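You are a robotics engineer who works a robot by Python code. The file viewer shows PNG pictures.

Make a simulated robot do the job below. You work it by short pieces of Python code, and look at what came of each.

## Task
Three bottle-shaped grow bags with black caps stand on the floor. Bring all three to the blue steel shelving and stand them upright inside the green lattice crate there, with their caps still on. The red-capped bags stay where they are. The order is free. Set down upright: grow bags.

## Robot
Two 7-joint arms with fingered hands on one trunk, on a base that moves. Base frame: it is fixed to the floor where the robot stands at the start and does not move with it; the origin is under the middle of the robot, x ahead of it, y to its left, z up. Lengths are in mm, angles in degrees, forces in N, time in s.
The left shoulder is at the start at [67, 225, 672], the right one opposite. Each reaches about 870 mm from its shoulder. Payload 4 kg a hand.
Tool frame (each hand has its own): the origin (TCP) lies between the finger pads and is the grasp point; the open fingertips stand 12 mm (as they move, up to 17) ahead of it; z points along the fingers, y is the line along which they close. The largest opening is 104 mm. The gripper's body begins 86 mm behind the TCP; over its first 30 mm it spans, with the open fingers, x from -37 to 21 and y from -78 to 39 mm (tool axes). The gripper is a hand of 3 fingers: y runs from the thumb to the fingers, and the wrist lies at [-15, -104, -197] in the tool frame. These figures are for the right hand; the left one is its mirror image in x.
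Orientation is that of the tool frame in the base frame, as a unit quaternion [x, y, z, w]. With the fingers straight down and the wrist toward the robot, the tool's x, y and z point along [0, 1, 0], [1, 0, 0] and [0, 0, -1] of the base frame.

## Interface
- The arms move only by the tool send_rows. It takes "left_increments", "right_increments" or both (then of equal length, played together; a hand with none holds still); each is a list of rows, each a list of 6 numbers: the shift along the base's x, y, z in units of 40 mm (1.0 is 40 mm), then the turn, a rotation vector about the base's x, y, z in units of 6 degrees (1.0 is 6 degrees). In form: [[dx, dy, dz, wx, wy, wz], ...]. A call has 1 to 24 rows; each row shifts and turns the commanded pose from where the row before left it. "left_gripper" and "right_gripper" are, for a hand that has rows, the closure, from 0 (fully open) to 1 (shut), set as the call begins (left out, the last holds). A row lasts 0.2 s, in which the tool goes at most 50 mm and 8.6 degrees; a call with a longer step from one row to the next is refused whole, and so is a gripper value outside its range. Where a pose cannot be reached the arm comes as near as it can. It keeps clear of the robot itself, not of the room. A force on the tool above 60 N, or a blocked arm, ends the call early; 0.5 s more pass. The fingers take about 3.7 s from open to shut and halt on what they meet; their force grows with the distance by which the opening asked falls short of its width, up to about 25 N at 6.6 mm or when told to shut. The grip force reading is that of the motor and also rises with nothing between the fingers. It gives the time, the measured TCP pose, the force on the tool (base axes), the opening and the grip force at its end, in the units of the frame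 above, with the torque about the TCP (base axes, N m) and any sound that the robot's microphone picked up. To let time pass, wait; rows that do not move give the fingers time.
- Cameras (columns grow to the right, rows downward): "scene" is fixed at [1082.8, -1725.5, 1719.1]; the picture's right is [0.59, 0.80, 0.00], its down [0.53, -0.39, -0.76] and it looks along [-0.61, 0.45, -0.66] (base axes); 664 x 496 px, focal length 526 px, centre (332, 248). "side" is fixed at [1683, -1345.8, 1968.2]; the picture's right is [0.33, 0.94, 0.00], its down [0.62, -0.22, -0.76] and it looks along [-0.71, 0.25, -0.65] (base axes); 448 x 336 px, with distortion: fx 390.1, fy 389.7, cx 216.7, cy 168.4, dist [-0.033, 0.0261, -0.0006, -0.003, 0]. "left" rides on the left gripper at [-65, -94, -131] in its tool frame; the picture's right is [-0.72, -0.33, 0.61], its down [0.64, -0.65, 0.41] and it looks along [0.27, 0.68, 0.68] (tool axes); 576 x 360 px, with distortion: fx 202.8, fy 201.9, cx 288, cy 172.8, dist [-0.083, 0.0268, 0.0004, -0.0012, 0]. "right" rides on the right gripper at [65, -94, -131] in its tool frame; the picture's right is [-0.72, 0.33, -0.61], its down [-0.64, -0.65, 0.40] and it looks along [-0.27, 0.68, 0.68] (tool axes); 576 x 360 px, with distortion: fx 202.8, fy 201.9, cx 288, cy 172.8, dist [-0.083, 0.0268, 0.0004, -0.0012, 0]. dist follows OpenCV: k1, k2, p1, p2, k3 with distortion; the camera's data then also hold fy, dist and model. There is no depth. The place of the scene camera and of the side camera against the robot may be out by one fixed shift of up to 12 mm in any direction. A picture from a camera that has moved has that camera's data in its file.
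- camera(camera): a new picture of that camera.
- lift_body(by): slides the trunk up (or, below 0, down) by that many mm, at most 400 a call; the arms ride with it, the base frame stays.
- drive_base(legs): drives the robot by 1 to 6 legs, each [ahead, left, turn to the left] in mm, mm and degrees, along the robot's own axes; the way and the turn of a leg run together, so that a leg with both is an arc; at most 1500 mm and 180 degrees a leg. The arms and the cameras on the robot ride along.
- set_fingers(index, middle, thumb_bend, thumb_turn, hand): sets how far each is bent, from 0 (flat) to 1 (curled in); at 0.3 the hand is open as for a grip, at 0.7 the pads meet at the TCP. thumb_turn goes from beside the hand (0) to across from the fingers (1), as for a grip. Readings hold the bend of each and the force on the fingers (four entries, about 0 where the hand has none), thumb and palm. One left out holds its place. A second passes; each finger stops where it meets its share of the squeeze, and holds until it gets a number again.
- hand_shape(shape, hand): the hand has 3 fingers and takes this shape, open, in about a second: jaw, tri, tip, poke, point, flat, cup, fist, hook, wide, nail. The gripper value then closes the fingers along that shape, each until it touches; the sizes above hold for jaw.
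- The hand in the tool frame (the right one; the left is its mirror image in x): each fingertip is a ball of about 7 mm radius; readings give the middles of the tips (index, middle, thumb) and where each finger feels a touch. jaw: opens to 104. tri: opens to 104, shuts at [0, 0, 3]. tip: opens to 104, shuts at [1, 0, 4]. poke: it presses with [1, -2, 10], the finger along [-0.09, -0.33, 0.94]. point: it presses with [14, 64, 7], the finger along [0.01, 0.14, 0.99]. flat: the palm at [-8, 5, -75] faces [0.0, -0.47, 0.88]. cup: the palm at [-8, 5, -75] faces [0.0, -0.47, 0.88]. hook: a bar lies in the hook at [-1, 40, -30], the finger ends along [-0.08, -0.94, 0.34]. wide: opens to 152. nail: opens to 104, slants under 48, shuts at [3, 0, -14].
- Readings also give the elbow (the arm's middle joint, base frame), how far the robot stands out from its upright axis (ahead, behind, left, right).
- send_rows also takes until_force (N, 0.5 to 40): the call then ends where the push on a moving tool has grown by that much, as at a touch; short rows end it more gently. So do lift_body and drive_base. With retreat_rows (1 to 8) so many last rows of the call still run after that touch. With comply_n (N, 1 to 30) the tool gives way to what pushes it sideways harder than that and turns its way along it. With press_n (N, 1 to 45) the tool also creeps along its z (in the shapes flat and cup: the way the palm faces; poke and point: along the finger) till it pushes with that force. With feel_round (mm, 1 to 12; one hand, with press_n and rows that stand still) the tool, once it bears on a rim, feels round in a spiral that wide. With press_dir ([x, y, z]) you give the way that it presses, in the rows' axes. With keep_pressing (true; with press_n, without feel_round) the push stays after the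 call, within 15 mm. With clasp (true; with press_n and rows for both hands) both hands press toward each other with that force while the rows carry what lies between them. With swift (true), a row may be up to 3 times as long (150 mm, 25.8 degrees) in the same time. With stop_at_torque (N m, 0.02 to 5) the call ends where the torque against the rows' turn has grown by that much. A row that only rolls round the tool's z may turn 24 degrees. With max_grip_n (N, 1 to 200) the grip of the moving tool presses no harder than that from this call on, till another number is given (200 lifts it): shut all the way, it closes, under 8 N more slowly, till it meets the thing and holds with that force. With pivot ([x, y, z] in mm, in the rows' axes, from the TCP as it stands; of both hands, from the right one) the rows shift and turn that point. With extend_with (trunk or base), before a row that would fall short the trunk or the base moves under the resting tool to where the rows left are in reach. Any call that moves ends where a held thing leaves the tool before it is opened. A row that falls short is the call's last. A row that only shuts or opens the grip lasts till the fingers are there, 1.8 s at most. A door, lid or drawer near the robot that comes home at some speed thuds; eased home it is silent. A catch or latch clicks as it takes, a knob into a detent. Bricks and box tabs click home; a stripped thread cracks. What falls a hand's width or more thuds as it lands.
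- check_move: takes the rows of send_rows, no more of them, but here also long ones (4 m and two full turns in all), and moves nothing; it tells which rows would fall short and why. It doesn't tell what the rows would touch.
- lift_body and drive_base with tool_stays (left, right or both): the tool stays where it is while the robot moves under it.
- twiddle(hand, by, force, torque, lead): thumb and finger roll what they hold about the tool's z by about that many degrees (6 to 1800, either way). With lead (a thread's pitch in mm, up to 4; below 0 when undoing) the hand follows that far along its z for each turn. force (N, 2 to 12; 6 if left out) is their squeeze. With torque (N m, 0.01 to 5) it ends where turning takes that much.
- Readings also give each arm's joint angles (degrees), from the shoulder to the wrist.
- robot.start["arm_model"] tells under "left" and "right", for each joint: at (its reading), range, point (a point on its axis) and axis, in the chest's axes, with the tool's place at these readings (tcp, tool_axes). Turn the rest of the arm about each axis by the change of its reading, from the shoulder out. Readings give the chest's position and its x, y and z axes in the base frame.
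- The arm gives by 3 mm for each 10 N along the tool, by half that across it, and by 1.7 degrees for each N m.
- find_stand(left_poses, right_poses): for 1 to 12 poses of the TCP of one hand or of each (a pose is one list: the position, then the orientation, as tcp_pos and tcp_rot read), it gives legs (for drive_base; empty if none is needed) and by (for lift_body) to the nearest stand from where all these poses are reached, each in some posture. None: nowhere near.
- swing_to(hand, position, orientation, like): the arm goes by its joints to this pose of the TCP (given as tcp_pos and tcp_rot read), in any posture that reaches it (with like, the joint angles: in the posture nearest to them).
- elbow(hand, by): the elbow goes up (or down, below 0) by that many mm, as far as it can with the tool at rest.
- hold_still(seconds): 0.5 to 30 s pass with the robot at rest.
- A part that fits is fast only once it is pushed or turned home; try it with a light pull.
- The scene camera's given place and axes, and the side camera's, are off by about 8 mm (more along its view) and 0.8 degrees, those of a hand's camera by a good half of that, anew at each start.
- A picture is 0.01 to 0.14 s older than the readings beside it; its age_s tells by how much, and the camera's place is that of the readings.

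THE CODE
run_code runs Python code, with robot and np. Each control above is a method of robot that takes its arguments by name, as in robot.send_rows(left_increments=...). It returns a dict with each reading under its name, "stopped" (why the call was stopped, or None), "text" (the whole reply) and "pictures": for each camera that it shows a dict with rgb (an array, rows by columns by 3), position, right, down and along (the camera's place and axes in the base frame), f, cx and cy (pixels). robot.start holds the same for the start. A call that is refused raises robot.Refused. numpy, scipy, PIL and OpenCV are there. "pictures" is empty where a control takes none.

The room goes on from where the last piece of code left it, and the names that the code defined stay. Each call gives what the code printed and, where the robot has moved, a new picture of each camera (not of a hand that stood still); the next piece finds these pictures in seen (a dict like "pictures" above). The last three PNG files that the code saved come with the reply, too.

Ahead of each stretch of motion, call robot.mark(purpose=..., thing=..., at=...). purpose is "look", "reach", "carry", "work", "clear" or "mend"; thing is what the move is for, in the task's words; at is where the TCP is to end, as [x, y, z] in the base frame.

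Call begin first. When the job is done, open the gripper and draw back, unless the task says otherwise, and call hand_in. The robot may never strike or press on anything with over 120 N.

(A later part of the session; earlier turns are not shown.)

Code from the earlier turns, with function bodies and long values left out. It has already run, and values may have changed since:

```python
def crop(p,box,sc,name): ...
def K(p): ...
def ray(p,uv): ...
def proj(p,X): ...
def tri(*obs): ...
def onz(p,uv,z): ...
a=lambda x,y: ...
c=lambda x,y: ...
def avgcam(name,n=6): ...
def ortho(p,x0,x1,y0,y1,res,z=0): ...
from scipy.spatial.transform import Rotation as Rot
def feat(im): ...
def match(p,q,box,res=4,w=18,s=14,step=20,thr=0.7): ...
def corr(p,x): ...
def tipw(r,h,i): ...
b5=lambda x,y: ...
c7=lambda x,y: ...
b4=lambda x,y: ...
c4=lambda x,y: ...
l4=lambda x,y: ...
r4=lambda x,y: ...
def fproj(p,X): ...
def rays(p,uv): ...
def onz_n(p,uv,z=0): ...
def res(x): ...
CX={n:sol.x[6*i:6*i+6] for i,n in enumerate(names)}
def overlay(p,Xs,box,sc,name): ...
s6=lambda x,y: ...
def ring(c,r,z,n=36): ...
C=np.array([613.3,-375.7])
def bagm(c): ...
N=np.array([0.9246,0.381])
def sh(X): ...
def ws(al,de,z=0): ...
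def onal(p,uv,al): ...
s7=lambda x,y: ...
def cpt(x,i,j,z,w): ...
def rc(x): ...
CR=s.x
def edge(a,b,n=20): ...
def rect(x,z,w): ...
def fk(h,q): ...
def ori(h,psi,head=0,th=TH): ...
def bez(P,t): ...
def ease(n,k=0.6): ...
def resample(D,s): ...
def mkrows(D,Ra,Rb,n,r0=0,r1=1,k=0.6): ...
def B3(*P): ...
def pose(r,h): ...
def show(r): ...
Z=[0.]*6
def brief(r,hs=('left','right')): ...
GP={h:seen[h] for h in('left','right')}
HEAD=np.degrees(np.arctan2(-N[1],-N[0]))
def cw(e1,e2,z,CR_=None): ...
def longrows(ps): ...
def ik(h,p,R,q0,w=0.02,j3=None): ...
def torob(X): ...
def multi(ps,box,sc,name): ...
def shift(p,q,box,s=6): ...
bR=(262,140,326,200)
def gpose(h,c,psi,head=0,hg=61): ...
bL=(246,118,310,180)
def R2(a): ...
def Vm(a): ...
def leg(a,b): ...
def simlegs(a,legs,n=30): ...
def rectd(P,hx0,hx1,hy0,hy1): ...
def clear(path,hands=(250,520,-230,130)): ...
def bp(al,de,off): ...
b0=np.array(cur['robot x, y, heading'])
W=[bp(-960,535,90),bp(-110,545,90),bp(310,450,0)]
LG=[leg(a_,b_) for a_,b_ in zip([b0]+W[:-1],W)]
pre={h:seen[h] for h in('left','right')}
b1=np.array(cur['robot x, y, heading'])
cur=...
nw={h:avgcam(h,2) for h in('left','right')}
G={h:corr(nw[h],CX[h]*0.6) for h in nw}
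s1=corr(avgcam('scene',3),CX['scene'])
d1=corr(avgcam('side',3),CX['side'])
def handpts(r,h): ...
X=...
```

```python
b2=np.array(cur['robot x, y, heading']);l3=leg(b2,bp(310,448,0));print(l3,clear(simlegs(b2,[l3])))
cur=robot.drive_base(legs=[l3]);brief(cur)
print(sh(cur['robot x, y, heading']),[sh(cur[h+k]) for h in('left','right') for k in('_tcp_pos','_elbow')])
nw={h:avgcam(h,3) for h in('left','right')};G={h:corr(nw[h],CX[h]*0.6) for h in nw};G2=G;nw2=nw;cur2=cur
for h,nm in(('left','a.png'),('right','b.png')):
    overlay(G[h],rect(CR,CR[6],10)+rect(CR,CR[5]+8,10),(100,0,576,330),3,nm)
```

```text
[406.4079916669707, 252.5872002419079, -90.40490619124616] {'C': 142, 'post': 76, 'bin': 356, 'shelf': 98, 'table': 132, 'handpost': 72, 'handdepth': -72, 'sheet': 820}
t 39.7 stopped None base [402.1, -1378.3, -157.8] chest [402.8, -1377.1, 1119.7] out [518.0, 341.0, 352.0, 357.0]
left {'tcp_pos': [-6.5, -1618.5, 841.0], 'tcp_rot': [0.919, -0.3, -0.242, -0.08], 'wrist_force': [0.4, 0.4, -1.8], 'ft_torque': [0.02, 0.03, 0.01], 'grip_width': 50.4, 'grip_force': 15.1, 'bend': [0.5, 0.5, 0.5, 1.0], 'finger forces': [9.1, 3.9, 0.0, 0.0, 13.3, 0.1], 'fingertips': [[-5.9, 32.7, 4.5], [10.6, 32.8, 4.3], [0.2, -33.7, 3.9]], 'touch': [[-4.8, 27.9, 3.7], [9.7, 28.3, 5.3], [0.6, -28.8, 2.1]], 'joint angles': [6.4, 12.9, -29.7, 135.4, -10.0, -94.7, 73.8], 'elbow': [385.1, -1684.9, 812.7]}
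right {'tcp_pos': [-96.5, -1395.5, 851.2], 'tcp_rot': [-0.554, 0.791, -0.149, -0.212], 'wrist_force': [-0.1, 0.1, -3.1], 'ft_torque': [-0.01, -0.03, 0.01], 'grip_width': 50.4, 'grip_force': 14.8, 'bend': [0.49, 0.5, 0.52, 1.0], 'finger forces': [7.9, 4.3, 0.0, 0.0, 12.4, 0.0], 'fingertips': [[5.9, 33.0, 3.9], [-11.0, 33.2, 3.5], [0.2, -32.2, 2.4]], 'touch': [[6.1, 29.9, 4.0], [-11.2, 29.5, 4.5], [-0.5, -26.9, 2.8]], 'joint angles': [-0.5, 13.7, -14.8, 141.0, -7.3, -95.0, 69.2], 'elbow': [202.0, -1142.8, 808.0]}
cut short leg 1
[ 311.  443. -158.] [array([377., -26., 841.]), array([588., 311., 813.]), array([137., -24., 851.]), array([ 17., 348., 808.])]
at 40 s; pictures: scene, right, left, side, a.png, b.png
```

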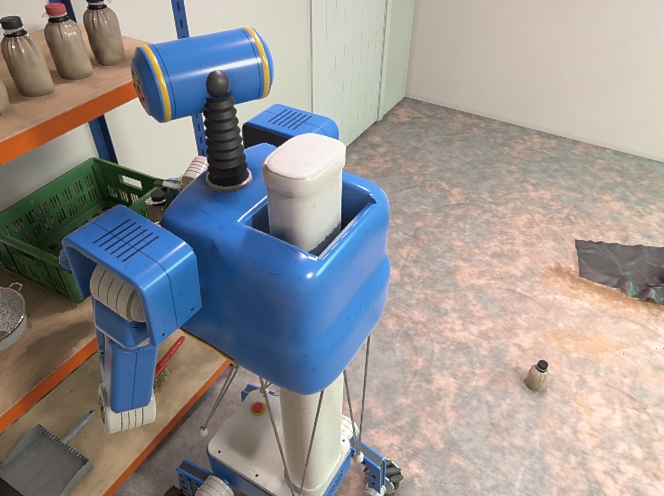

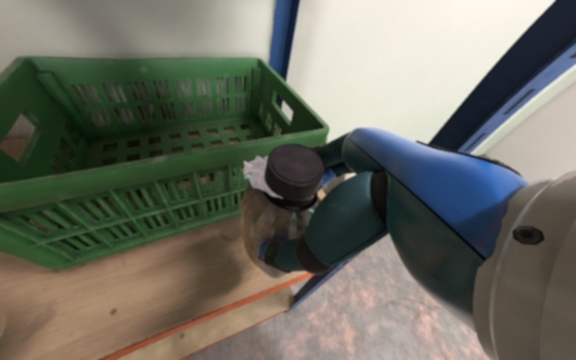

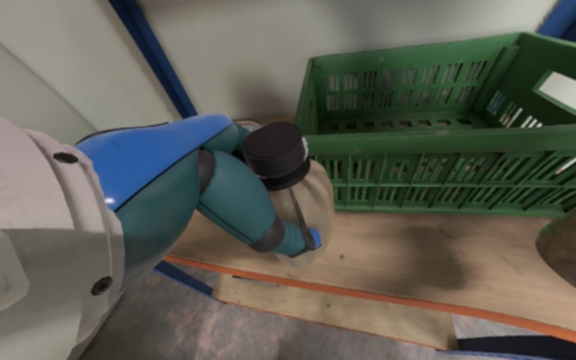

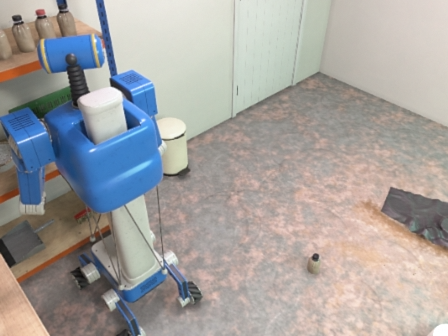

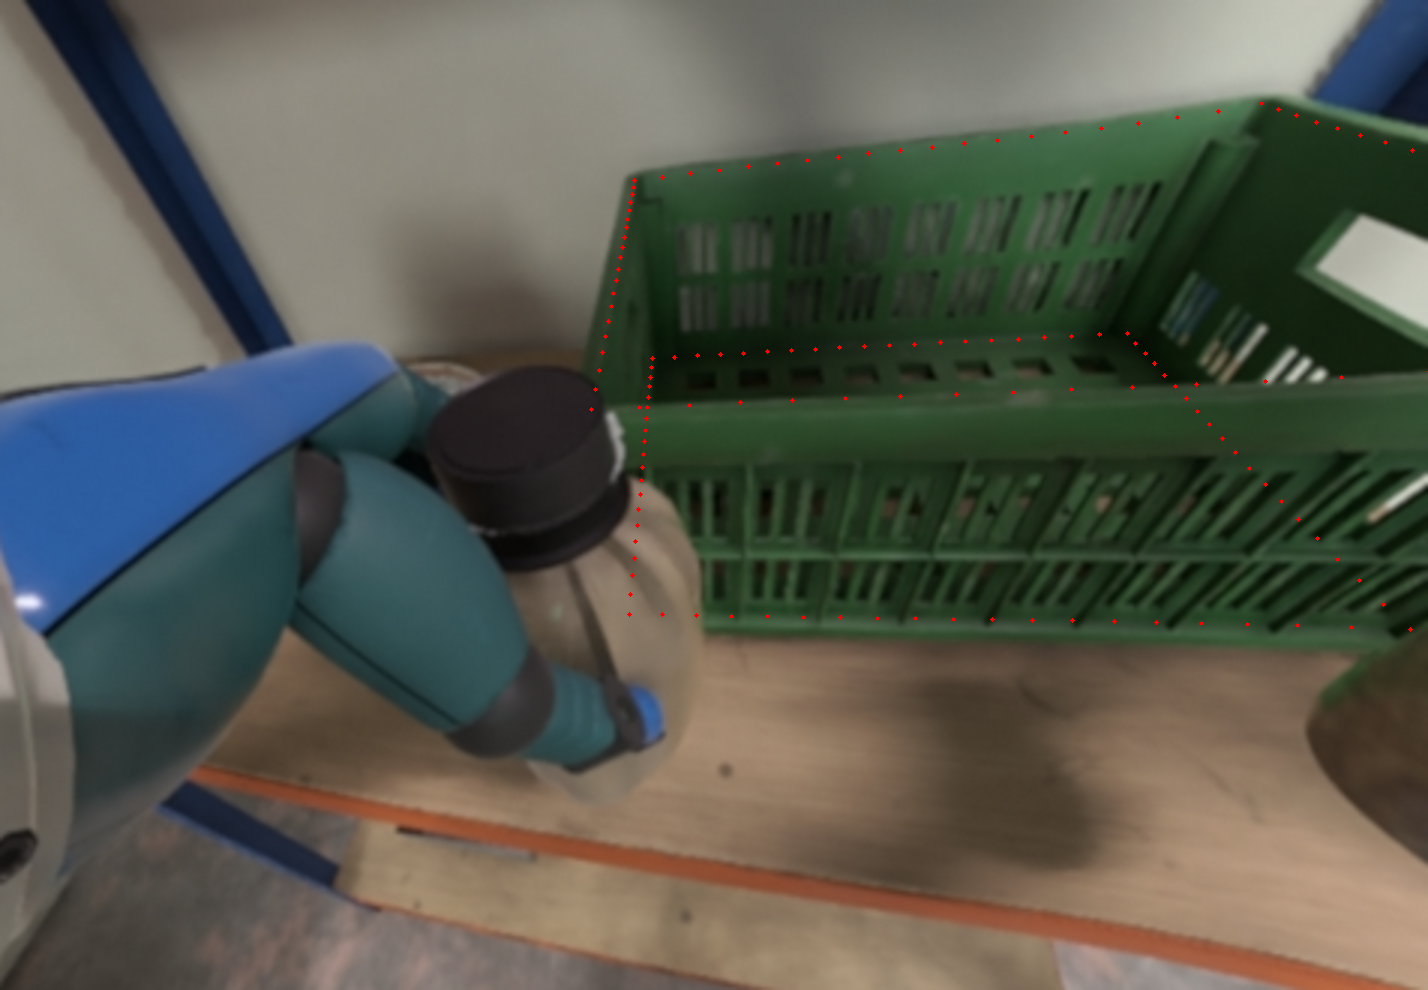

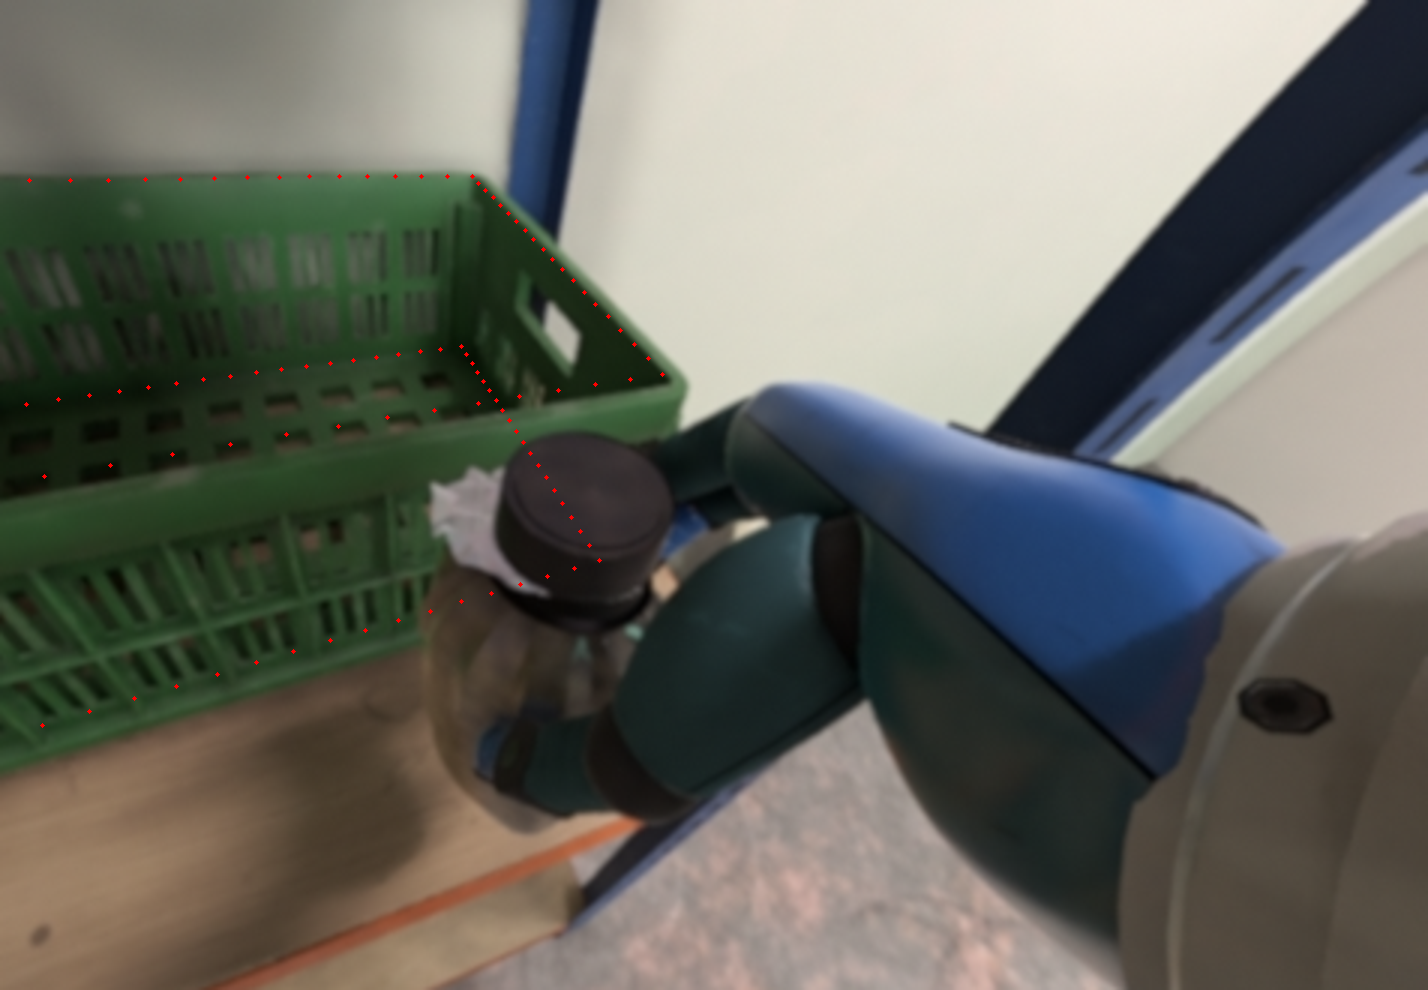

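```python
print(cur['text'][-420:])
CR[:2]+=2*N
def tocr(X):
    an=np.radians(CR[2]);d=np.atleast_2d(X)[:,:2]-CR[:2]
    return np.c_[d@[np.cos(an),np.sin(an)],d@[-np.sin(an),np.cos(an)],np.atleast_2d(X)[:,2]]
def handmodel(h,op=0):
    m=[(-11,35+op,4,9),(6,35+op,4,9),(0,-35-op,3,10),(-14,50+op*.4,-25,11),(6,50+op*.4,-25,11),(-18,30,-68,14),(12,30,-68,14),(-14,0,-100,20),(-15,-35,-120,26),
       (0,-45-op*.8,-22,12),(0,-48-op*.4,-55,14),(-5,-55,-95,22),(-15,-71,-153,38),(-15,-104,-197,51),(70,-108,-145,20),(50,-108,-172,10)]
    m=np.array(m,float)
    if h=='left': m[:,0]*=-1
    return m
def spheres(h,p,R,op=0):
    m=handmodel(h,op);return p+R.apply(m[:,:3]),m[:,3]
def wall_clear(Pw,r):
    c_=tocr(Pw);hx,hy=CR[3]/2-5,CR[4]/2-5
    ax,ay=np.abs(c_[:,0])-hx,np.abs(c_[:,1])-hy
    d=np.where((ax<0)&(ay<0),-np.maximum(ax,ay),np.hypot(np.maximum(ax,0),np.maximum(ay,0)))-6
    return (np.hypot(np.maximum(d,0),np.maximum(c_[:,2]-CR[6],0))-r)
def poses_of(p,R,rows):
    out=[(p,R)]
    for r in rows:
        p=p+40*np.array(r[:3]);R=Rot.from_rotvec(np.radians(6*np.array(r[3:])))*R;out.append((p,R))
    return out
HH={'left':64.5,'right':73.8}
def report(h,ps,op=0,bag=True):
    w=[];top=[];bg=[];po=[];q=np.array(cur[h+'_joint angles']);qs=[]
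    ch=np.array(cur['chest position']);Rc=Rot.from_euler('z',cur['robot x, y, heading'][2],degrees=True)
    for p,R in ps:
        Pw,r=spheres(h,p,R,op);w.append(wall_clear(Pw,r).min());top.append(1193-(Pw[:,2]+r).max())
        if bag: bg.append(wall_clear(np.array(ring(p+R.apply([0,0,4]),38,p[2]-HH[h],24)),0).min())
        q,e=ik(h,Rc.inv().apply(p-ch),Rc.inv()*R,q);J=Rc.apply(fk(h,q)[2])+ch;qs.append(q)
        seg=np.vstack([np.linspace(J[3],J[5],12),np.linspace(J[1],J[3],8)]);po.append(min(np.linalg.norm(seg[:,:2]-ws(-15,-15)[:2],axis=1))-28-42)
    print(h,'hand-wall',round(min(w)),'top',round(min(top)),'bag-wall',round(min(bg)) if bag else None,'arm-post',round(min(po)),'j6',np.min(qs,0)[5].round(),'qend',q.round(),round(e,1))
def mutual(pa,pb,op=0):
    d=[]
    for a_,b_ in zip(pa,pb):
        P1,r1=spheres('left',*a_,op);P2,r2=spheres('right',*b_,op);d.append((np.linalg.norm(P1[:,None]-P2[None],axis=2)-r1[:,None]-r2[None]).min())
    return round(min(d))
def rounded(W,rad):
    W=[np.array(w,float) for w in W];D=[W[0]]
    for i in range(1,len(W)-1):
        a_=W[i-1]-W[i];b_=W[i+1]-W[i];r=rad[i-1]
        D+=B3(W[i]+a_/np.linalg.norm(a_)*r,W[i],W[i]+b_/np.linalg.norm(b_)*r)
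    return D+[W[-1]]
CHEAD=CR[2]-90
FLOOR=681
for psL,psR,eL,eR,e2 in[(58,28,90,-95,-35),(58,32,93,-97,-30),(55,35,95,-98,-25)]:
    PS={};ROWS={}
    for h,ps,e1 in(('left',psL,eL),('right',psR,eR)):
        p,R=pose(cur,h);zt=833+HH[h]+38;c0=tocr(p)[0]
        D=rounded([p,cw(c0[0]-(10 if h=='left' else 0),c0[1]-32,zt),cw(e1,e2,zt),cw(e1,e2,FLOOR+HH[h]+14)],[45,100])
        ROWS[h]=mkrows(D,R,ori(h,ps,HEAD),22,0.15,0.7,k=0.7);PS[h]=poses_of(p,R,ROWS[h]);report(h,PS[h]);report(h,PS[h][-1:],op=17)
    print('mutual',mutual(PS['left'],PS['right']),robot.check_move(left_increments=ROWS['left'],right_increments=ROWS['right'])['text'].split('left fingertips')[0])
```

```text
29.5, 4.5], [-0.5, -26.9, 2.8]]
right_joint angles: [-0.5, 13.7, -14.8, 141.0, -7.3, -95.0, 69.2]
right_elbow: [202.0, -1142.8, 808.0]
trunk travel left (down, up): [-536.0, 404.0]
robot x, y, heading: [402.1, -1378.3, -157.8]
stands out: [518.0, 341.0, 352.0, 357.0]
chest position: [402.8, -1377.1, 1119.7]
chest axes: [[-0.9262, -0.3771, -0.0016], [0.3771, -0.9262, 0.0003], [-0.0016, -0.0003, 1.0]]
cut short: leg 1
left hand-wall 23 top 43 bag-wall 32 arm-post 314 j6 -109.0 qend [ 45.  -0. -18.  58.  -6. -57.  76.] 0.0
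left hand-wall 23 top 219 bag-wall 60 arm-post 317 j6 -57.0 qend [ 46.   2. -22.  58.  -4. -57.  79.] 0.0
right hand-wall 26 top 34 bag-wall 38 arm-post 52 j6 -112.0 qend [ 40.   7.  -8.  65. -18. -68.  91.] 0.0
right hand-wall 20 top 210 bag-wall 56 arm-post 55 j6 -69.0 qend [ 40.   8. -10.  65. -16. -69.  93.] 0.0
mutual 29 every row is in reach

left hand-wall 21 top 43 bag-wall 32 arm-post 315 j6 -109.0 qend [ 44.   0. -19.  60.  -6. -58.  76.] 0.0
left hand-wall 21 top 219 bag-wall 59 arm-post 318 j6 -58.0 qend [ 44.   2. -22.  60.  -4. -58.  79.] 0.0
right hand-wall 24 top 34 bag-wall 38 arm-post 45 j6 -112.0 qend [ 38.   8.  -8.  68. -15. -67.  86.] 0.0
right hand-wall 18 top 210 bag-wall 54 arm-post 48 j6 -67.0 qend [ 38.   9. -10.  68. -14. -67.  88.] 0.0
mutual 32 every row is in reach

left hand-wall 20 top 43 bag-wall 32 arm-post 309 j6 -109.0 qend [ 43.  -0. -19.  62.  -9. -60.  80.] 0.0
left hand-wall 20 top 219 bag-wall 57 arm-post 310 j6 -60.0 qend [ 43.   2. -23.  62.  -7. -60.  82.] 0.0
right hand-wall 23 top 34 bag-wall 38 arm-post 41 j6 -112.0 qend [ 37.   8.  -7.  70. -13. -66.  82.] 0.0
right hand-wall 17 top 210 bag-wall 53 arm-post 42 j6 -66.0 qend [ 37.  10.  -9.  70. -11. -66.  84.] 0.0
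mutual 30 every row is in reach
at 40 s; pictures: scene, side
```

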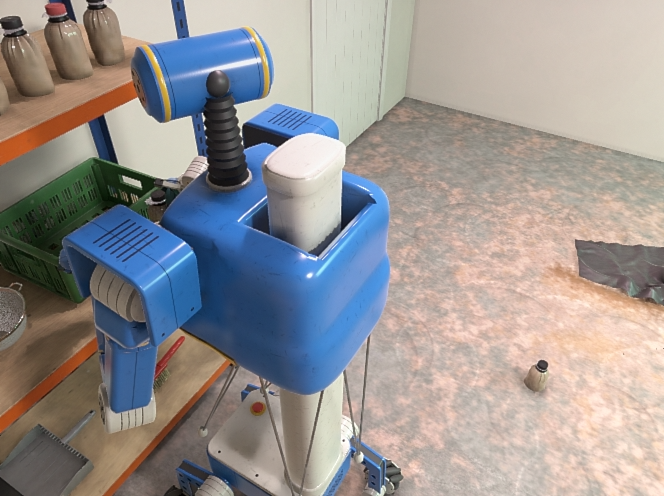

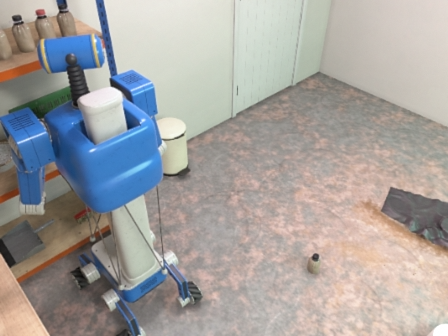

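```python
PS={};ROWS={};TG={'left':(58,91,-35),'right':(29,-96,-35)}
for h in TG:
    ps,e1,e2=TG[h]
    p,R=pose(cur,h);zt=833+HH[h]+(37 if h=='left' else 33);c0=tocr(p)[0]
    D=rounded([p,cw(c0[0]-(10 if h=='left' else 0),c0[1]-(32 if h=='left' else 45),zt),cw(e1,e2,zt),cw(e1,e2,FLOOR+HH[h]+14)],[45,100])
    ROWS[h]=mkrows(D,R,ori(h,ps,HEAD),22,0.15,0.7,k=0.7);PS[h]=poses_of(p,R,ROWS[h]);report(h,PS[h])
t=robot.check_move(left_increments=ROWS['left'],right_increments=ROWS['right'])['text'];print(mutual(PS['left'],PS['right']),t,sh(PS['right'][11][0]))
assert 'every row is in reach' in t
robot.mark(purpose='carry',thing='two black-capped grow bags into the green lattice crate',at=[float(x) for x in cw(-96,-35,FLOOR+HH['right'])])
cur=robot.send_rows(left_increments=ROWS['left'][:11],right_increments=ROWS['right'][:11]);brief(cur)
el=sh(cur['right_elbow']);print('elbow',el,[(pose(cur,h)[0]-PS[h][11][0]).round(1) for h in TG])
nw3={h:avgcam(h,3) for h in TG};cur3=cur;G3={h:corr(nw3[h],CX[h]*0.6) for h in TG}
if cur['stopped'] is None and el[0]>-25 and all(np.linalg.norm(pose(cur,h)[0]-PS[h][11][0])<8 for h in TG):
    cur=robot.send_rows(left_increments=ROWS['left'][11:],right_increments=ROWS['right'][11:]);brief(cur)
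    print('elbow',sh(cur['right_elbow']),[tocr(pose(cur,h)[0]).round(1) for h in TG])
for h,nm in(('left','a.png'),('right','b.png')):
    overlay(G3[h],rect(CR,CR[6],10)+rect(CR,CR[5]+8,10),(0,0,576,360),2,nm)
```

```text
left hand-wall 23 top 44 bag-wall 32 arm-post 315 j6 -108.0 qend [ 45.  -0. -18.  58.  -6. -57.  76.] 0.0
right hand-wall 25 top 39 bag-wall 31 arm-post 50 j6 -110.0 qend [ 40.   7.  -8.  65. -17. -68.  90.] 0.0
30 every row is in reach
left fingertips at the last pose, as now bent (base frame): [[-318.0, -1682.0, 759.0], [-306.0, -1691.0, 751.0], [-274.0, -1631.0, 757.0]]
right fingertips at the last pose, as now bent (base frame): [[-406.0, -1476.0, 768.0], [-397.0, -1465.0, 760.0], [-351.0, -1513.0, 766.0]] [ 128. -216.  940.]
t 42.4 stopped None base [402.2, -1378.3, -157.8] chest [401.6, -1379.0, 1120.9] out [698.0, 340.0, 313.0, 329.0]
left {'tcp_pos': [-189.6, -1644.4, 934.1], 'tcp_rot': [0.919, -0.297, -0.247, -0.08], 'wrist_force': [0.1, 0.4, -2.8], 'ft_torque': [0.0, 0.04, -0.03], 'grip_width': 50.4, 'grip_force': 15.6, 'bend': [0.5, 0.5, 0.5, 1.0], 'finger forces': [9.0, 3.9, 0.0, 0.1, 13.4, 0.0], 'fingertips': [[-5.9, 32.7, 4.5], [10.6, 32.8, 4.3], [0.2, -33.7, 3.9]], 'touch': [[-4.4, 27.3, 3.3], [10.0, 28.1, 4.5], [0.3, -29.4, 2.9]], 'joint angles': [42.6, 12.0, -22.9, 102.8, 5.1, -94.9, 78.5], 'elbow': [204.8, -1729.3, 907.7]}
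right {'tcp_pos': [-275.2, -1459.3, 939.8], 'tcp_rot': [-0.466, 0.846, -0.124, -0.228], 'wrist_force': [0.9, 0.9, -2.7], 'ft_torque': [-0.01, 0.02, 0.01], 'grip_width': 50.1, 'grip_force': 15.5, 'bend': [0.49, 0.5, 0.52, 1.0], 'finger forces': [8.0, 4.4, 0.0, 0.0, 12.3, 0.1], 'fingertips': [[4.8, 34.0, 3.0], [-11.0, 33.2, 3.5], [-0.1, -31.0, 2.9]], 'touch': [[5.3, 30.7, 4.0], [-10.8, 28.6, 4.2], [-0.6, -25.7, 2.9]], 'joint angles': [36.3, 12.6, -8.2, 106.9, -8.1, -101.3, 76.7], 'elbow': [30.8, -1243.9, 884.7]}
elbow [ 45. 151. 885.] [array([ 1.3,  0.7, -0.4]), array([1.7, 0.8, 0. ])]
t 45.8 stopped None base [402.2, -1378.2, -157.8] chest [399.0, -1377.9, 1118.6] out [799.0, 340.0, 305.0, 334.0]
left {'tcp_pos': [-292.7, -1660.3, 761.1], 'tcp_rot': [0.92, -0.295, -0.247, -0.079], 'wrist_force': [-0.1, -0.2, -3.0], 'ft_torque': [-0.03, -0.02, 0.02], 'grip_width': 50.4, 'grip_force': 14.9, 'bend': [0.5, 0.5, 0.5, 1.0], 'finger forces': [9.1, 3.8, 0.0, 0.1, 13.3, 0.0], 'fingertips': [[-5.9, 32.7, 4.5], [10.6, 32.8, 4.3], [0.2, -33.7, 3.9]], 'touch': [[-5.5, 28.5, 3.5], [9.9, 27.6, 4.9], [0.8, -28.8, 2.9]], 'joint angles': [48.7, 10.3, -36.7, 60.9, 6.1, -58.0, 89.4], 'elbow': [172.3, -1711.9, 927.9]}
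right {'tcp_pos': [-375.8, -1493.0, 768.8], 'tcp_rot': [-0.418, 0.871, -0.113, -0.232], 'wrist_force': [0.7, -0.2, -2.3], 'ft_torque': [0.03, 0.0, 0.02], 'grip_width': 50.1, 'grip_force': 15.0, 'bend': [0.49, 0.5, 0.52, 1.0], 'finger forces': [8.0, 4.3, 0.0, 0.0, 12.4, 0.1], 'fingertips': [[4.8, 34.0, 3.0], [-11.0, 33.2, 3.5], [-0.1, -31.0, 2.9]], 'touch': [[5.5, 29.8, 4.6], [-10.4, 28.6, 4.3], [-1.1, -25.9, 4.0]], 'joint angles': [40.6, 13.4, -17.6, 67.0, -10.3, -70.6, 96.4], 'elbow': [16.1, -1252.0, 901.0]}
elbow [ 47. 134. 901.] [array([[ 92. , -34.1, 761.1]]), array([[-94.8, -35.1, 768.8]])]
at 46 s; pictures: scene, right, left, side, a.png, b.png
```

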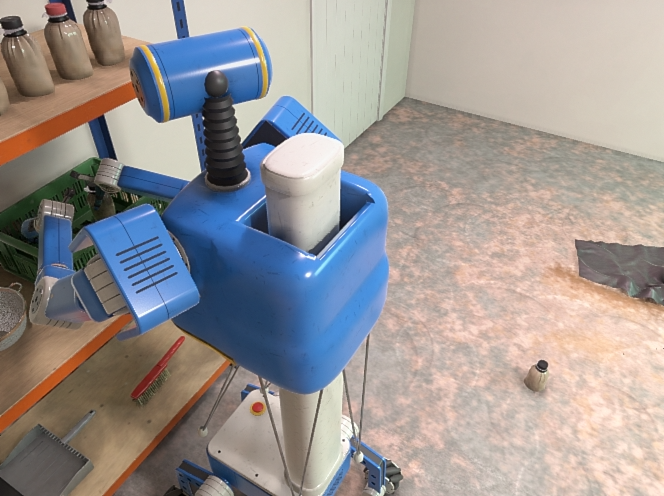

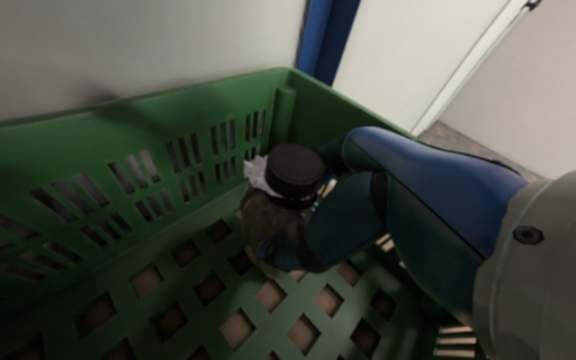

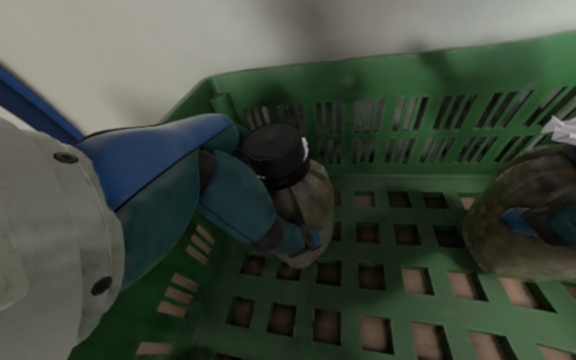

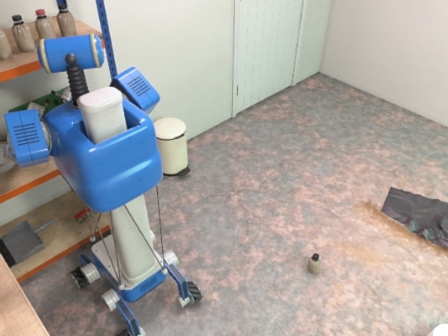

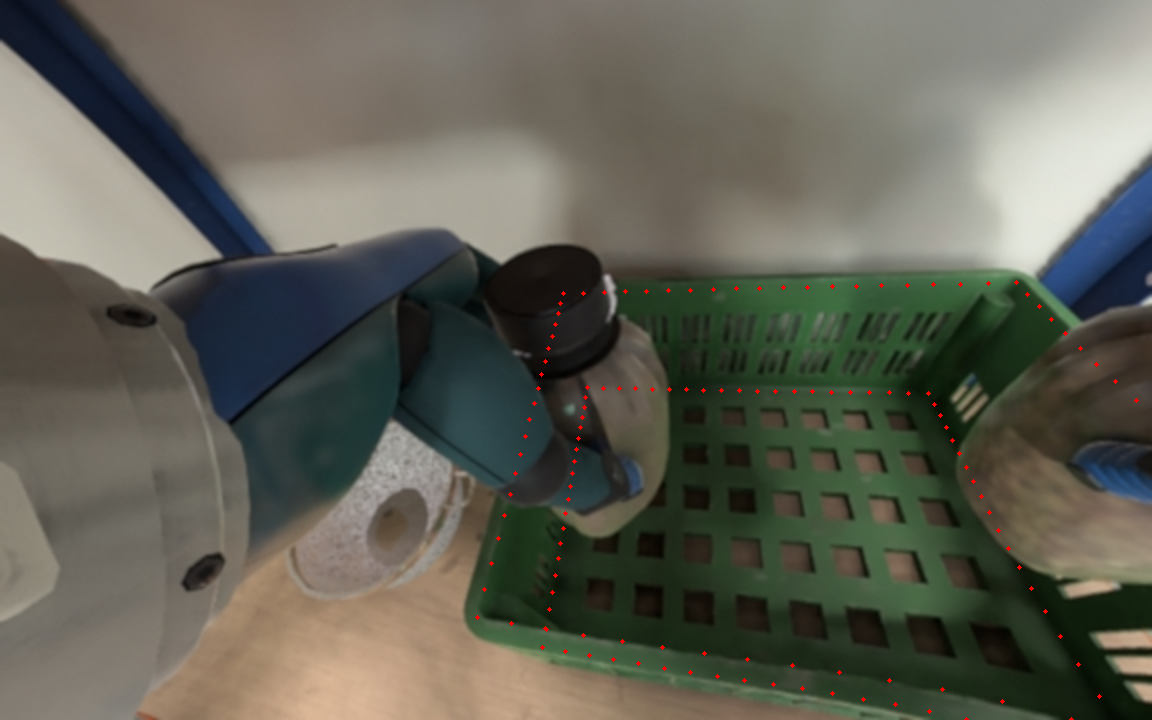

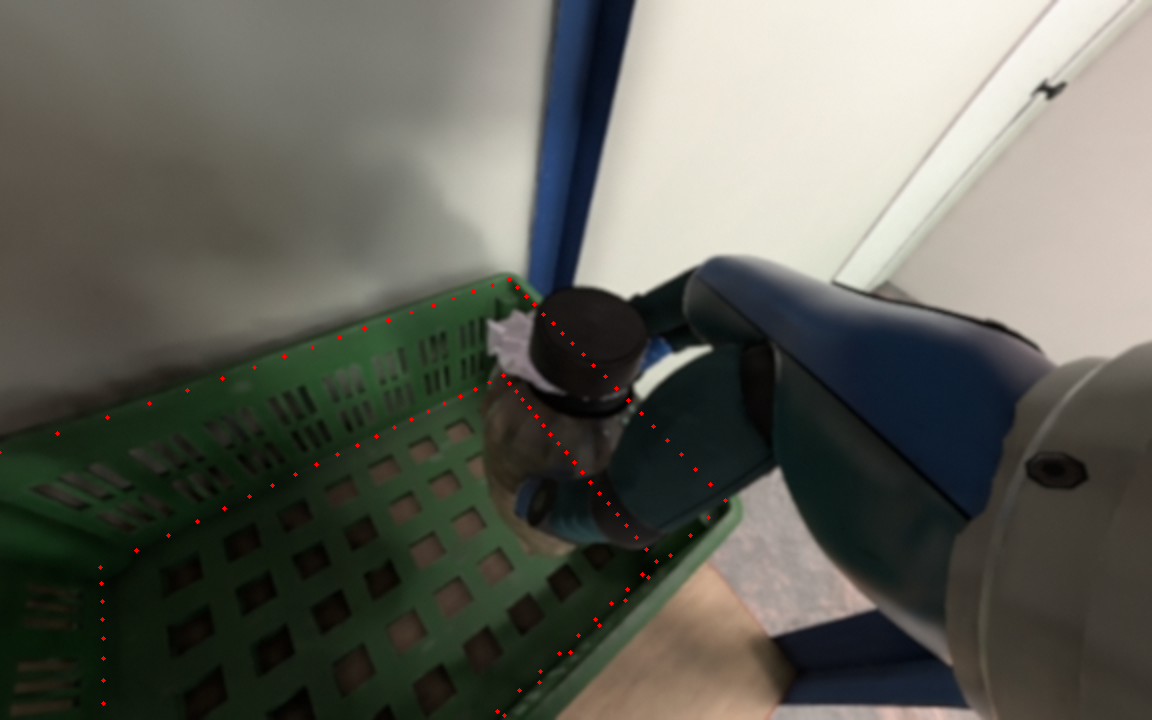

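```python
dn=lambda d:[0.,0.,-d/40,0.,0.,0.]
cur=robot.send_rows(left_increments=[dn(4.2)]*2+[dn(2)]*9,right_increments=[dn(3.5)]*2+[dn(2)]*9,until_force=2.5);brief(cur)
print([(tocr(pose(cur,h)[0])-[0,0,HH[h]]).round(1) for h in TG])
```

```text
t 48.2 stopped stopped in row 10 (right hand): the force on the tool changed by as much as was asked; the commanded pose now lies on the row's line, as far along as the tool got base [402.3, -1378.2, -157.8] chest [399.4, -1377.7, 1118.6] out [799.0, 340.0, 301.0, 331.0]
left {'tcp_pos': [-293.1, -1659.3, 741.9], 'tcp_rot': [0.92, -0.295, -0.247, -0.079], 'wrist_force': [0.7, 0.7, -1.1], 'ft_torque': [0.0, -0.05, 0.03], 'grip_width': 50.3, 'grip_force': 14.9, 'bend': [0.5, 0.5, 0.5, 1.0], 'finger forces': [9.1, 4.0, 0.1, 0.0, 13.2, 0.0], 'fingertips': [[-5.9, 32.7, 4.5], [10.6, 32.8, 4.3], [0.2, -33.7, 3.9]], 'touch': [[-5.8, 27.9, 4.0], [10.2, 28.3, 5.0], [1.0, -28.8, 3.4]], 'joint angles': [48.3, 9.3, -37.0, 57.8, 4.9, -55.2, 89.9], 'elbow': [176.6, -1710.0, 923.7]}
right {'tcp_pos': [-375.6, -1491.6, 752.7], 'tcp_rot': [-0.418, 0.871, -0.113, -0.232], 'wrist_force': [0.9, 0.6, -1.7], 'ft_torque': [0.02, -0.04, 0.0], 'grip_width': 49.7, 'grip_force': 14.7, 'bend': [0.49, 0.49, 0.52, 1.0], 'finger forces': [8.3, 4.2, 0.1, 0.0, 12.7, 0.0], 'fingertips': [[6.1, 33.3, 4.0], [-11.0, 33.2, 3.5], [-1.2, -31.7, 3.5]], 'touch': [[5.4, 29.9, 4.7], [-10.6, 29.0, 4.8], [-1.9, -25.5, 2.6]], 'joint angles': [40.2, 12.8, -17.8, 64.7, -11.1, -68.2, 97.3], 'elbow': [17.8, -1256.1, 900.9]}
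stopped in row 10 (right hand) the force on the tool changed by as much as was asked; the commanded pose now lies on the row's line, as far along as the tool got
[array([[ 90.9, -34. , 677.4]]), array([[-96. , -34.3, 678.9]])]
at 48 s; pictures: scene, right, left, side
```

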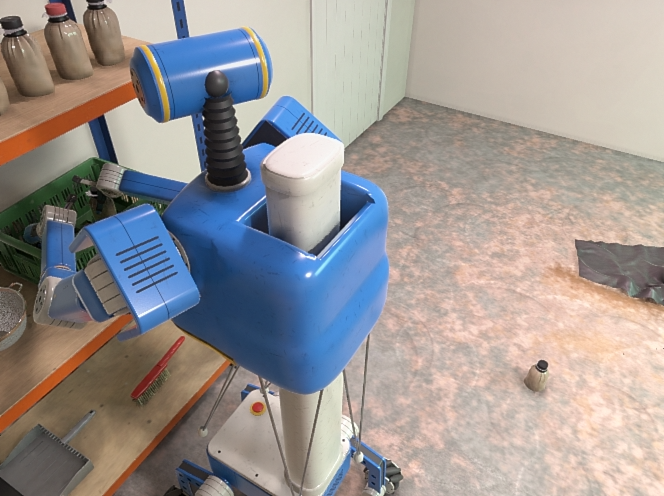

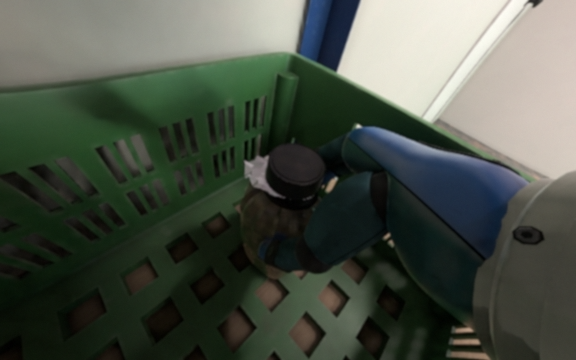

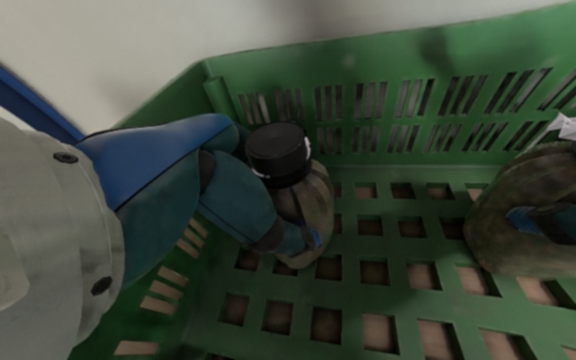

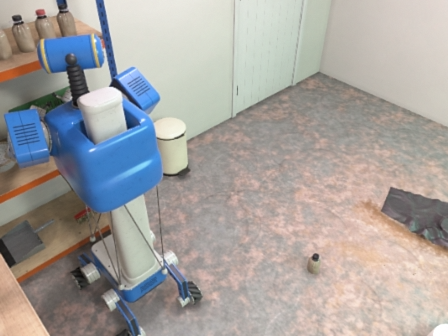

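```python
FLOOR=678
b3=np.array(cur['robot x, y, heading'])
def rw(x,y,z,b=None):
    b=b3 if b is None else b
    return np.r_[b[:2]+R2(b[2])@[x,y],z]
robot.mark(purpose='clear',thing='two grow bags standing in the green lattice crate',at=[float(x) for x in rw(420,-170,800)])
cur=robot.send_rows(left_increments=[Z],right_increments=[Z],left_gripper=0.08,right_gripper=0.08);brief(cur)
PLACED={h:pose(cur,h)[0]+pose(cur,h)[1].apply([0,0,4]) for h in TG}
def bright(p,g=0.55):
    q=dict(p);q['rgb']=(255*(p['rgb']/255.)**g).astype(np.uint8);return q
for h,nm in(('left','a.png'),('right','b.png')):
    p=bright(corr(avgcam(h,3),CX[h]*0.6))
    overlay(p,sum([ring(PLACED[k],18,FLOOR+135)+ring(PLACED[k],34,FLOOR+5) for k in TG],[]),(150,60,576,330),3,nm)
PS={};ROWS={}
for h,y,ps in(('left',130,58),('right',-170,45)):
    p,R=pose(cur,h)
    D=rounded([p,[p[0],p[1],895],rw(500,y*0.75 if h=='left' else y,895),rw(420,y,800)],[60,60])
    ROWS[h]=mkrows(D,R,ori(h,ps,HEAD),18,0.35,1,k=0.7);PS[h]=poses_of(p,R,ROWS[h]);report(h,PS[h],op=20,bag=False)
print(mutual(PS['left'],PS['right'],20),robot.check_move(left_increments=ROWS['left'],right_increments=ROWS['right'])['text'])
for w in (bp(130,830,-45),bp(115,820,-48)):
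    l=leg(b3,w);print(l,clear(simlegs(b3,[l]),hands=(250,480,-240,200)),R2(-w[2])@(C-w[:2]))
```

```text
t 50.1 stopped None base [402.2, -1378.2, -157.8] chest [400.7, -1376.6, 1119.9] out [813.0, 340.0, 301.0, 331.0]
left {'tcp_pos': [-292.6, -1659.1, 741.4], 'tcp_rot': [0.919, -0.295, -0.248, -0.079], 'wrist_force': [-0.1, 0.0, 0.0], 'mean force': [0.01, 0.04, -0.36], 'ft_torque': [-0.02, 0.03, -0.01], 'grip_width': 93.5, 'grip_force': 0.1, 'bend': [0.34, 0.33, 0.34, 0.98], 'finger forces': [0.0, 0.0, 0.0, 0.1, 0.1, 0.0], 'fingertips': [[-5.2, 54.8, 3.8], [11.5, 55.4, 4.2], [0.7, -56.5, 2.9]], 'joint angles': [48.2, 9.2, -37.0, 57.7, 4.8, -55.1, 90.0], 'elbow': [176.0, -1706.7, 923.9]}
right {'tcp_pos': [-374.4, -1491.9, 752.5], 'tcp_rot': [-0.419, 0.871, -0.112, -0.232], 'wrist_force': [0.4, 0.3, 0.5], 'mean force': [-0.08, 0.14, -0.27], 'ft_torque': [-0.02, 0.0, -0.02], 'grip_width': 94.9, 'grip_force': 0.1, 'bend': [0.34, 0.33, 0.33, 0.98], 'finger forces': [0.0, 0.0, 0.0, 0.0, 0.0, 0.0], 'fingertips': [[6.4, 54.0, 3.9], [-11.5, 55.0, 3.8], [0.2, -56.4, 2.8]], 'joint angles': [40.3, 12.7, -17.8, 64.3, -11.2, -67.9, 97.4], 'elbow': [20.2, -1257.4, 901.0]}
left hand-wall 22 top 84 bag-wall None arm-post 317 j6 -98.0 qend [  0.  41. -36. 143.  -2. -84.  96.] 0.0
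right hand-wall 19 top 84 bag-wall None arm-post 32 j6 -108.0 qend [ -8.  30. -28. 143. -12. -88.  90.] 0.0
29 every row is in reach
left fingertips at the last pose, as now bent (base frame): [[25.0, -1698.0, 799.0], [36.0, -1707.0, 790.0], [94.0, -1611.0, 797.0]]
right fingertips at the last pose, as now bent (base frame): [[-105.0, -1365.0, 799.0], [-99.0, -1351.0, 790.0], [-1.0, -1403.0, 797.0]]
[-294.99501422142527, -323.4280586848143, -44.80490619124615] {'C': 255, 'post': 90, 'bin': 539, 'shelf': 100, 'table': 158, 'handpost': 9, 'handdepth': -37, 'sheet': 947} [ 336.23545385 -605.54749715]
[-271.7457796650711, -342.11627564942694, -47.80490619124615] {'C': 234, 'post': 90, 'bin': 533, 'shelf': 100, 'table': 158, 'handpost': 7, 'handdepth': -37, 'sheet': 929} [ 349.62767201 -584.51484037]
at 50 s; pictures: scene, right, left, side, a.png, b.png
```

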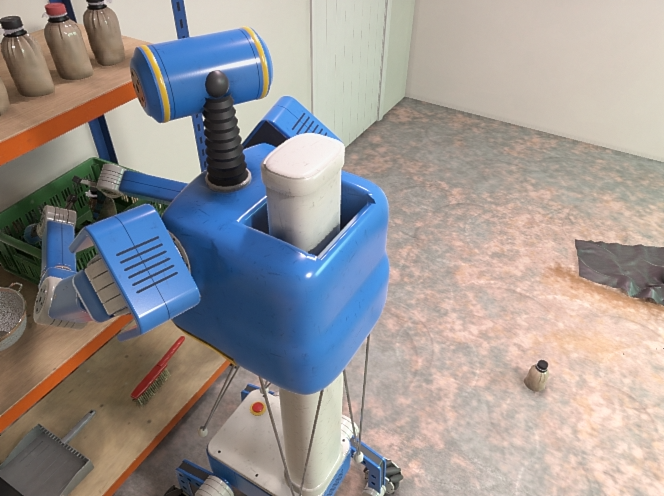

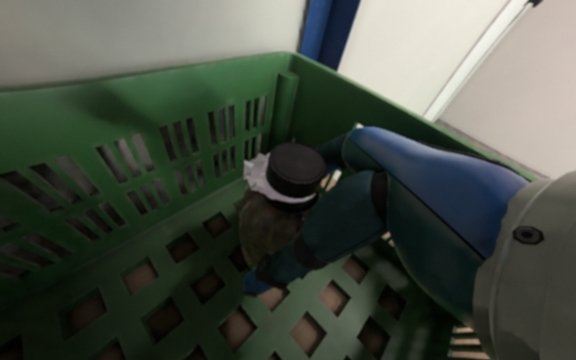

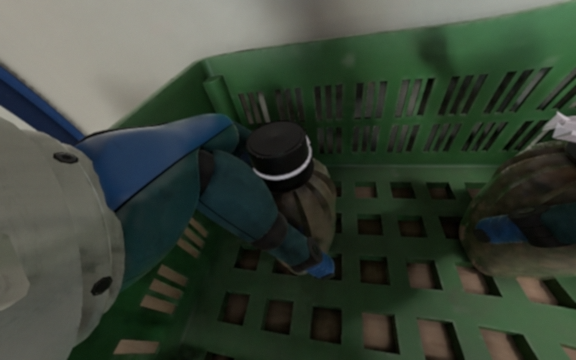

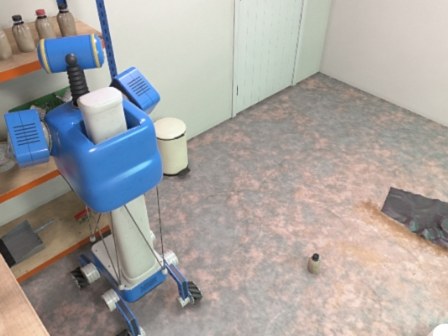

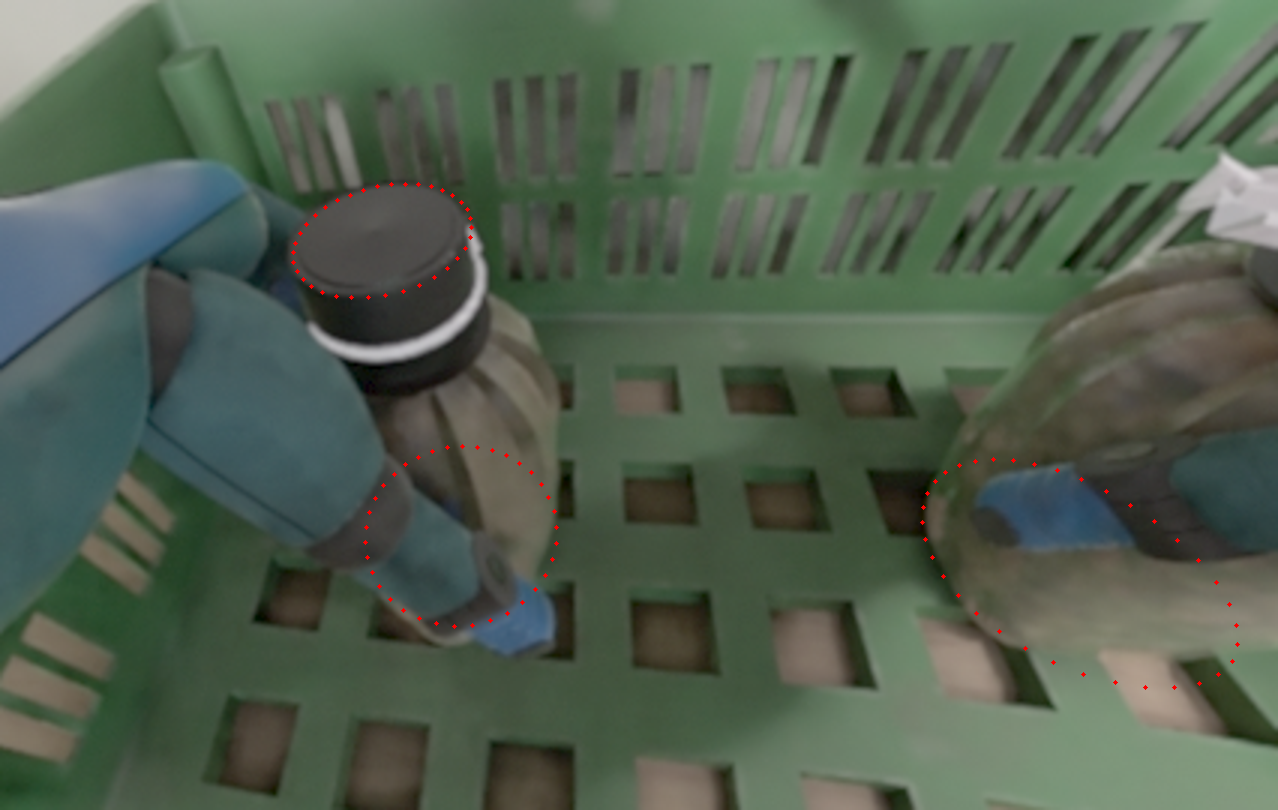

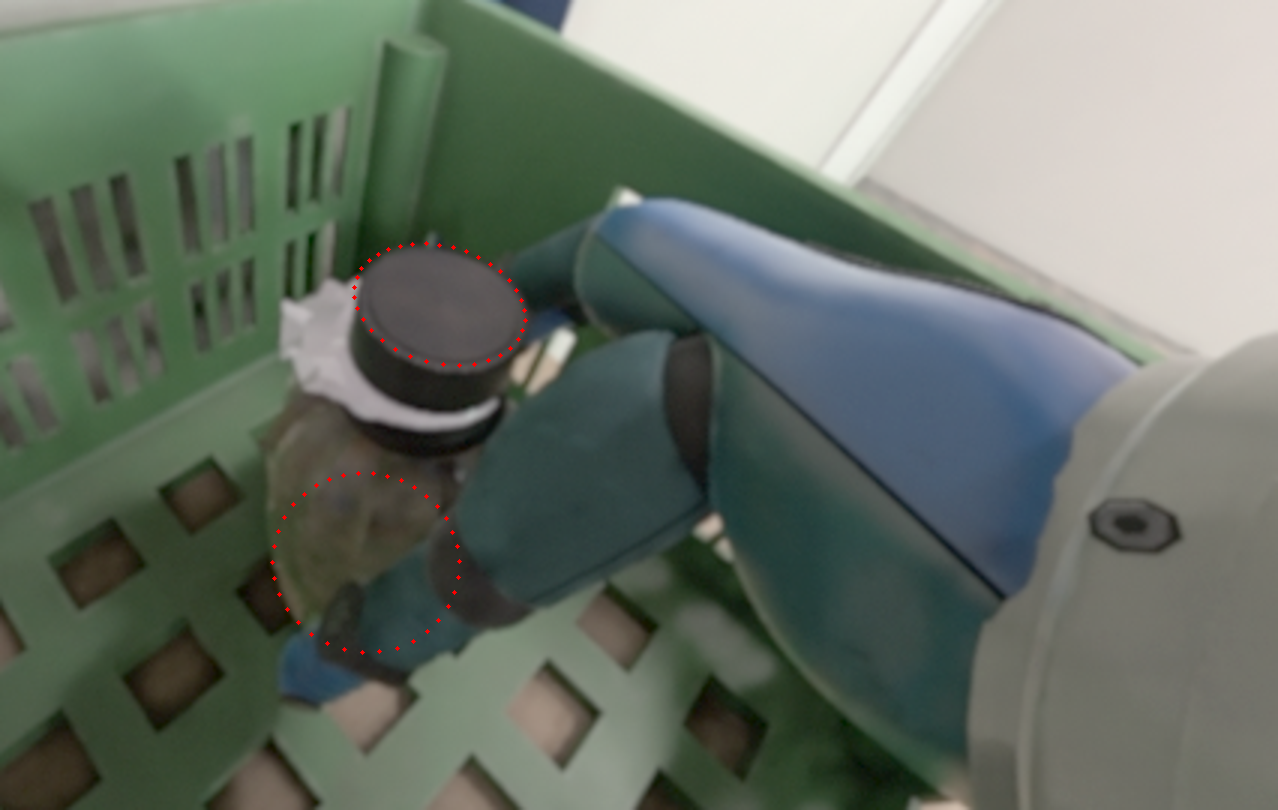

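```python
def handpost(path,h,prel,Rrel,op=24):
    Pw,r=spheres(h,np.array(prel,float),Rrel,op);d=[]
    for b in path:
        d.append((np.linalg.norm(b[:2]+Pw[:,:2]@R2(b[2]).T-ws(-17,-17)[:2],axis=1)-r).min()-26)
    return round(min(d))
PS={};ROWS={}
for h,y,ps in(('left',130,58),('right',-105,38)):
    p,R=pose(cur,h)
    D=rounded([p,[p[0],p[1],895],rw(505,y*0.8 if h=='left' else y-10,895),rw(435,y,790)],[60,60])
    ROWS[h]=mkrows(D,R,ori(h,ps,HEAD),18,0.35,1,k=0.7);PS[h]=poses_of(p,R,ROWS[h]);report(h,PS[h],op=20,bag=False)
tt=robot.check_move(left_increments=ROWS['left'],right_increments=ROWS['right'])['text']
print(mutual(PS['left'],PS['right'],20),tt)
for w in (bp(130,830,-45),bp(130,880,-42),bp(135,900,-38)):
    l=leg(b3,w);pa=simlegs(b3,[l]);print(np.round(l),handpost(pa,'right',[435,-105,790],ori('right',38)),clear(pa),R2(-w[2])@(C-w[:2]))
```

```text
left hand-wall 22 top 84 bag-wall None arm-post 317 j6 -97.0 qend [  1.  40. -36. 139.  -2. -82.  95.] 0.0
right hand-wall 19 top 84 bag-wall None arm-post 33 j6 -113.0 qend [   3.   22.  -43.  135.  -24. -100.  102.] 0.0
26 every row is in reach
left fingertips at the last pose, as now bent (base frame): [[11.0, -1704.0, 789.0], [23.0, -1713.0, 780.0], [80.0, -1617.0, 787.0]]
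right fingertips at the last pose, as now bent (base frame): [[-92.0, -1425.0, 789.0], [-85.0, -1411.0, 780.0], [7.0, -1475.0, 787.0]]
[-295. -323.  -45.] 55 {'C': 255, 'post': 90, 'bin': 539, 'shelf': 100, 'table': 158, 'handpost': -17, 'handdepth': -77, 'sheet': 947} [ 336.23545385 -605.54749715]
[-350. -333.  -42.] 62 {'C': 238, 'post': 90, 'bin': 544, 'shelf': 100, 'table': 158, 'handpost': -12, 'handdepth': -77, 'sheet': 944} [ 341.24084639 -588.85751686]
[-381. -321.  -38.] 69 {'C': 252, 'post': 90, 'bin': 549, 'shelf': 100, 'table': 158, 'handpost': -8, 'handdepth': -77, 'sheet': 955} [ 318.17193416 -602.8534787 ]
at 50 s; pictures: scene, side
```

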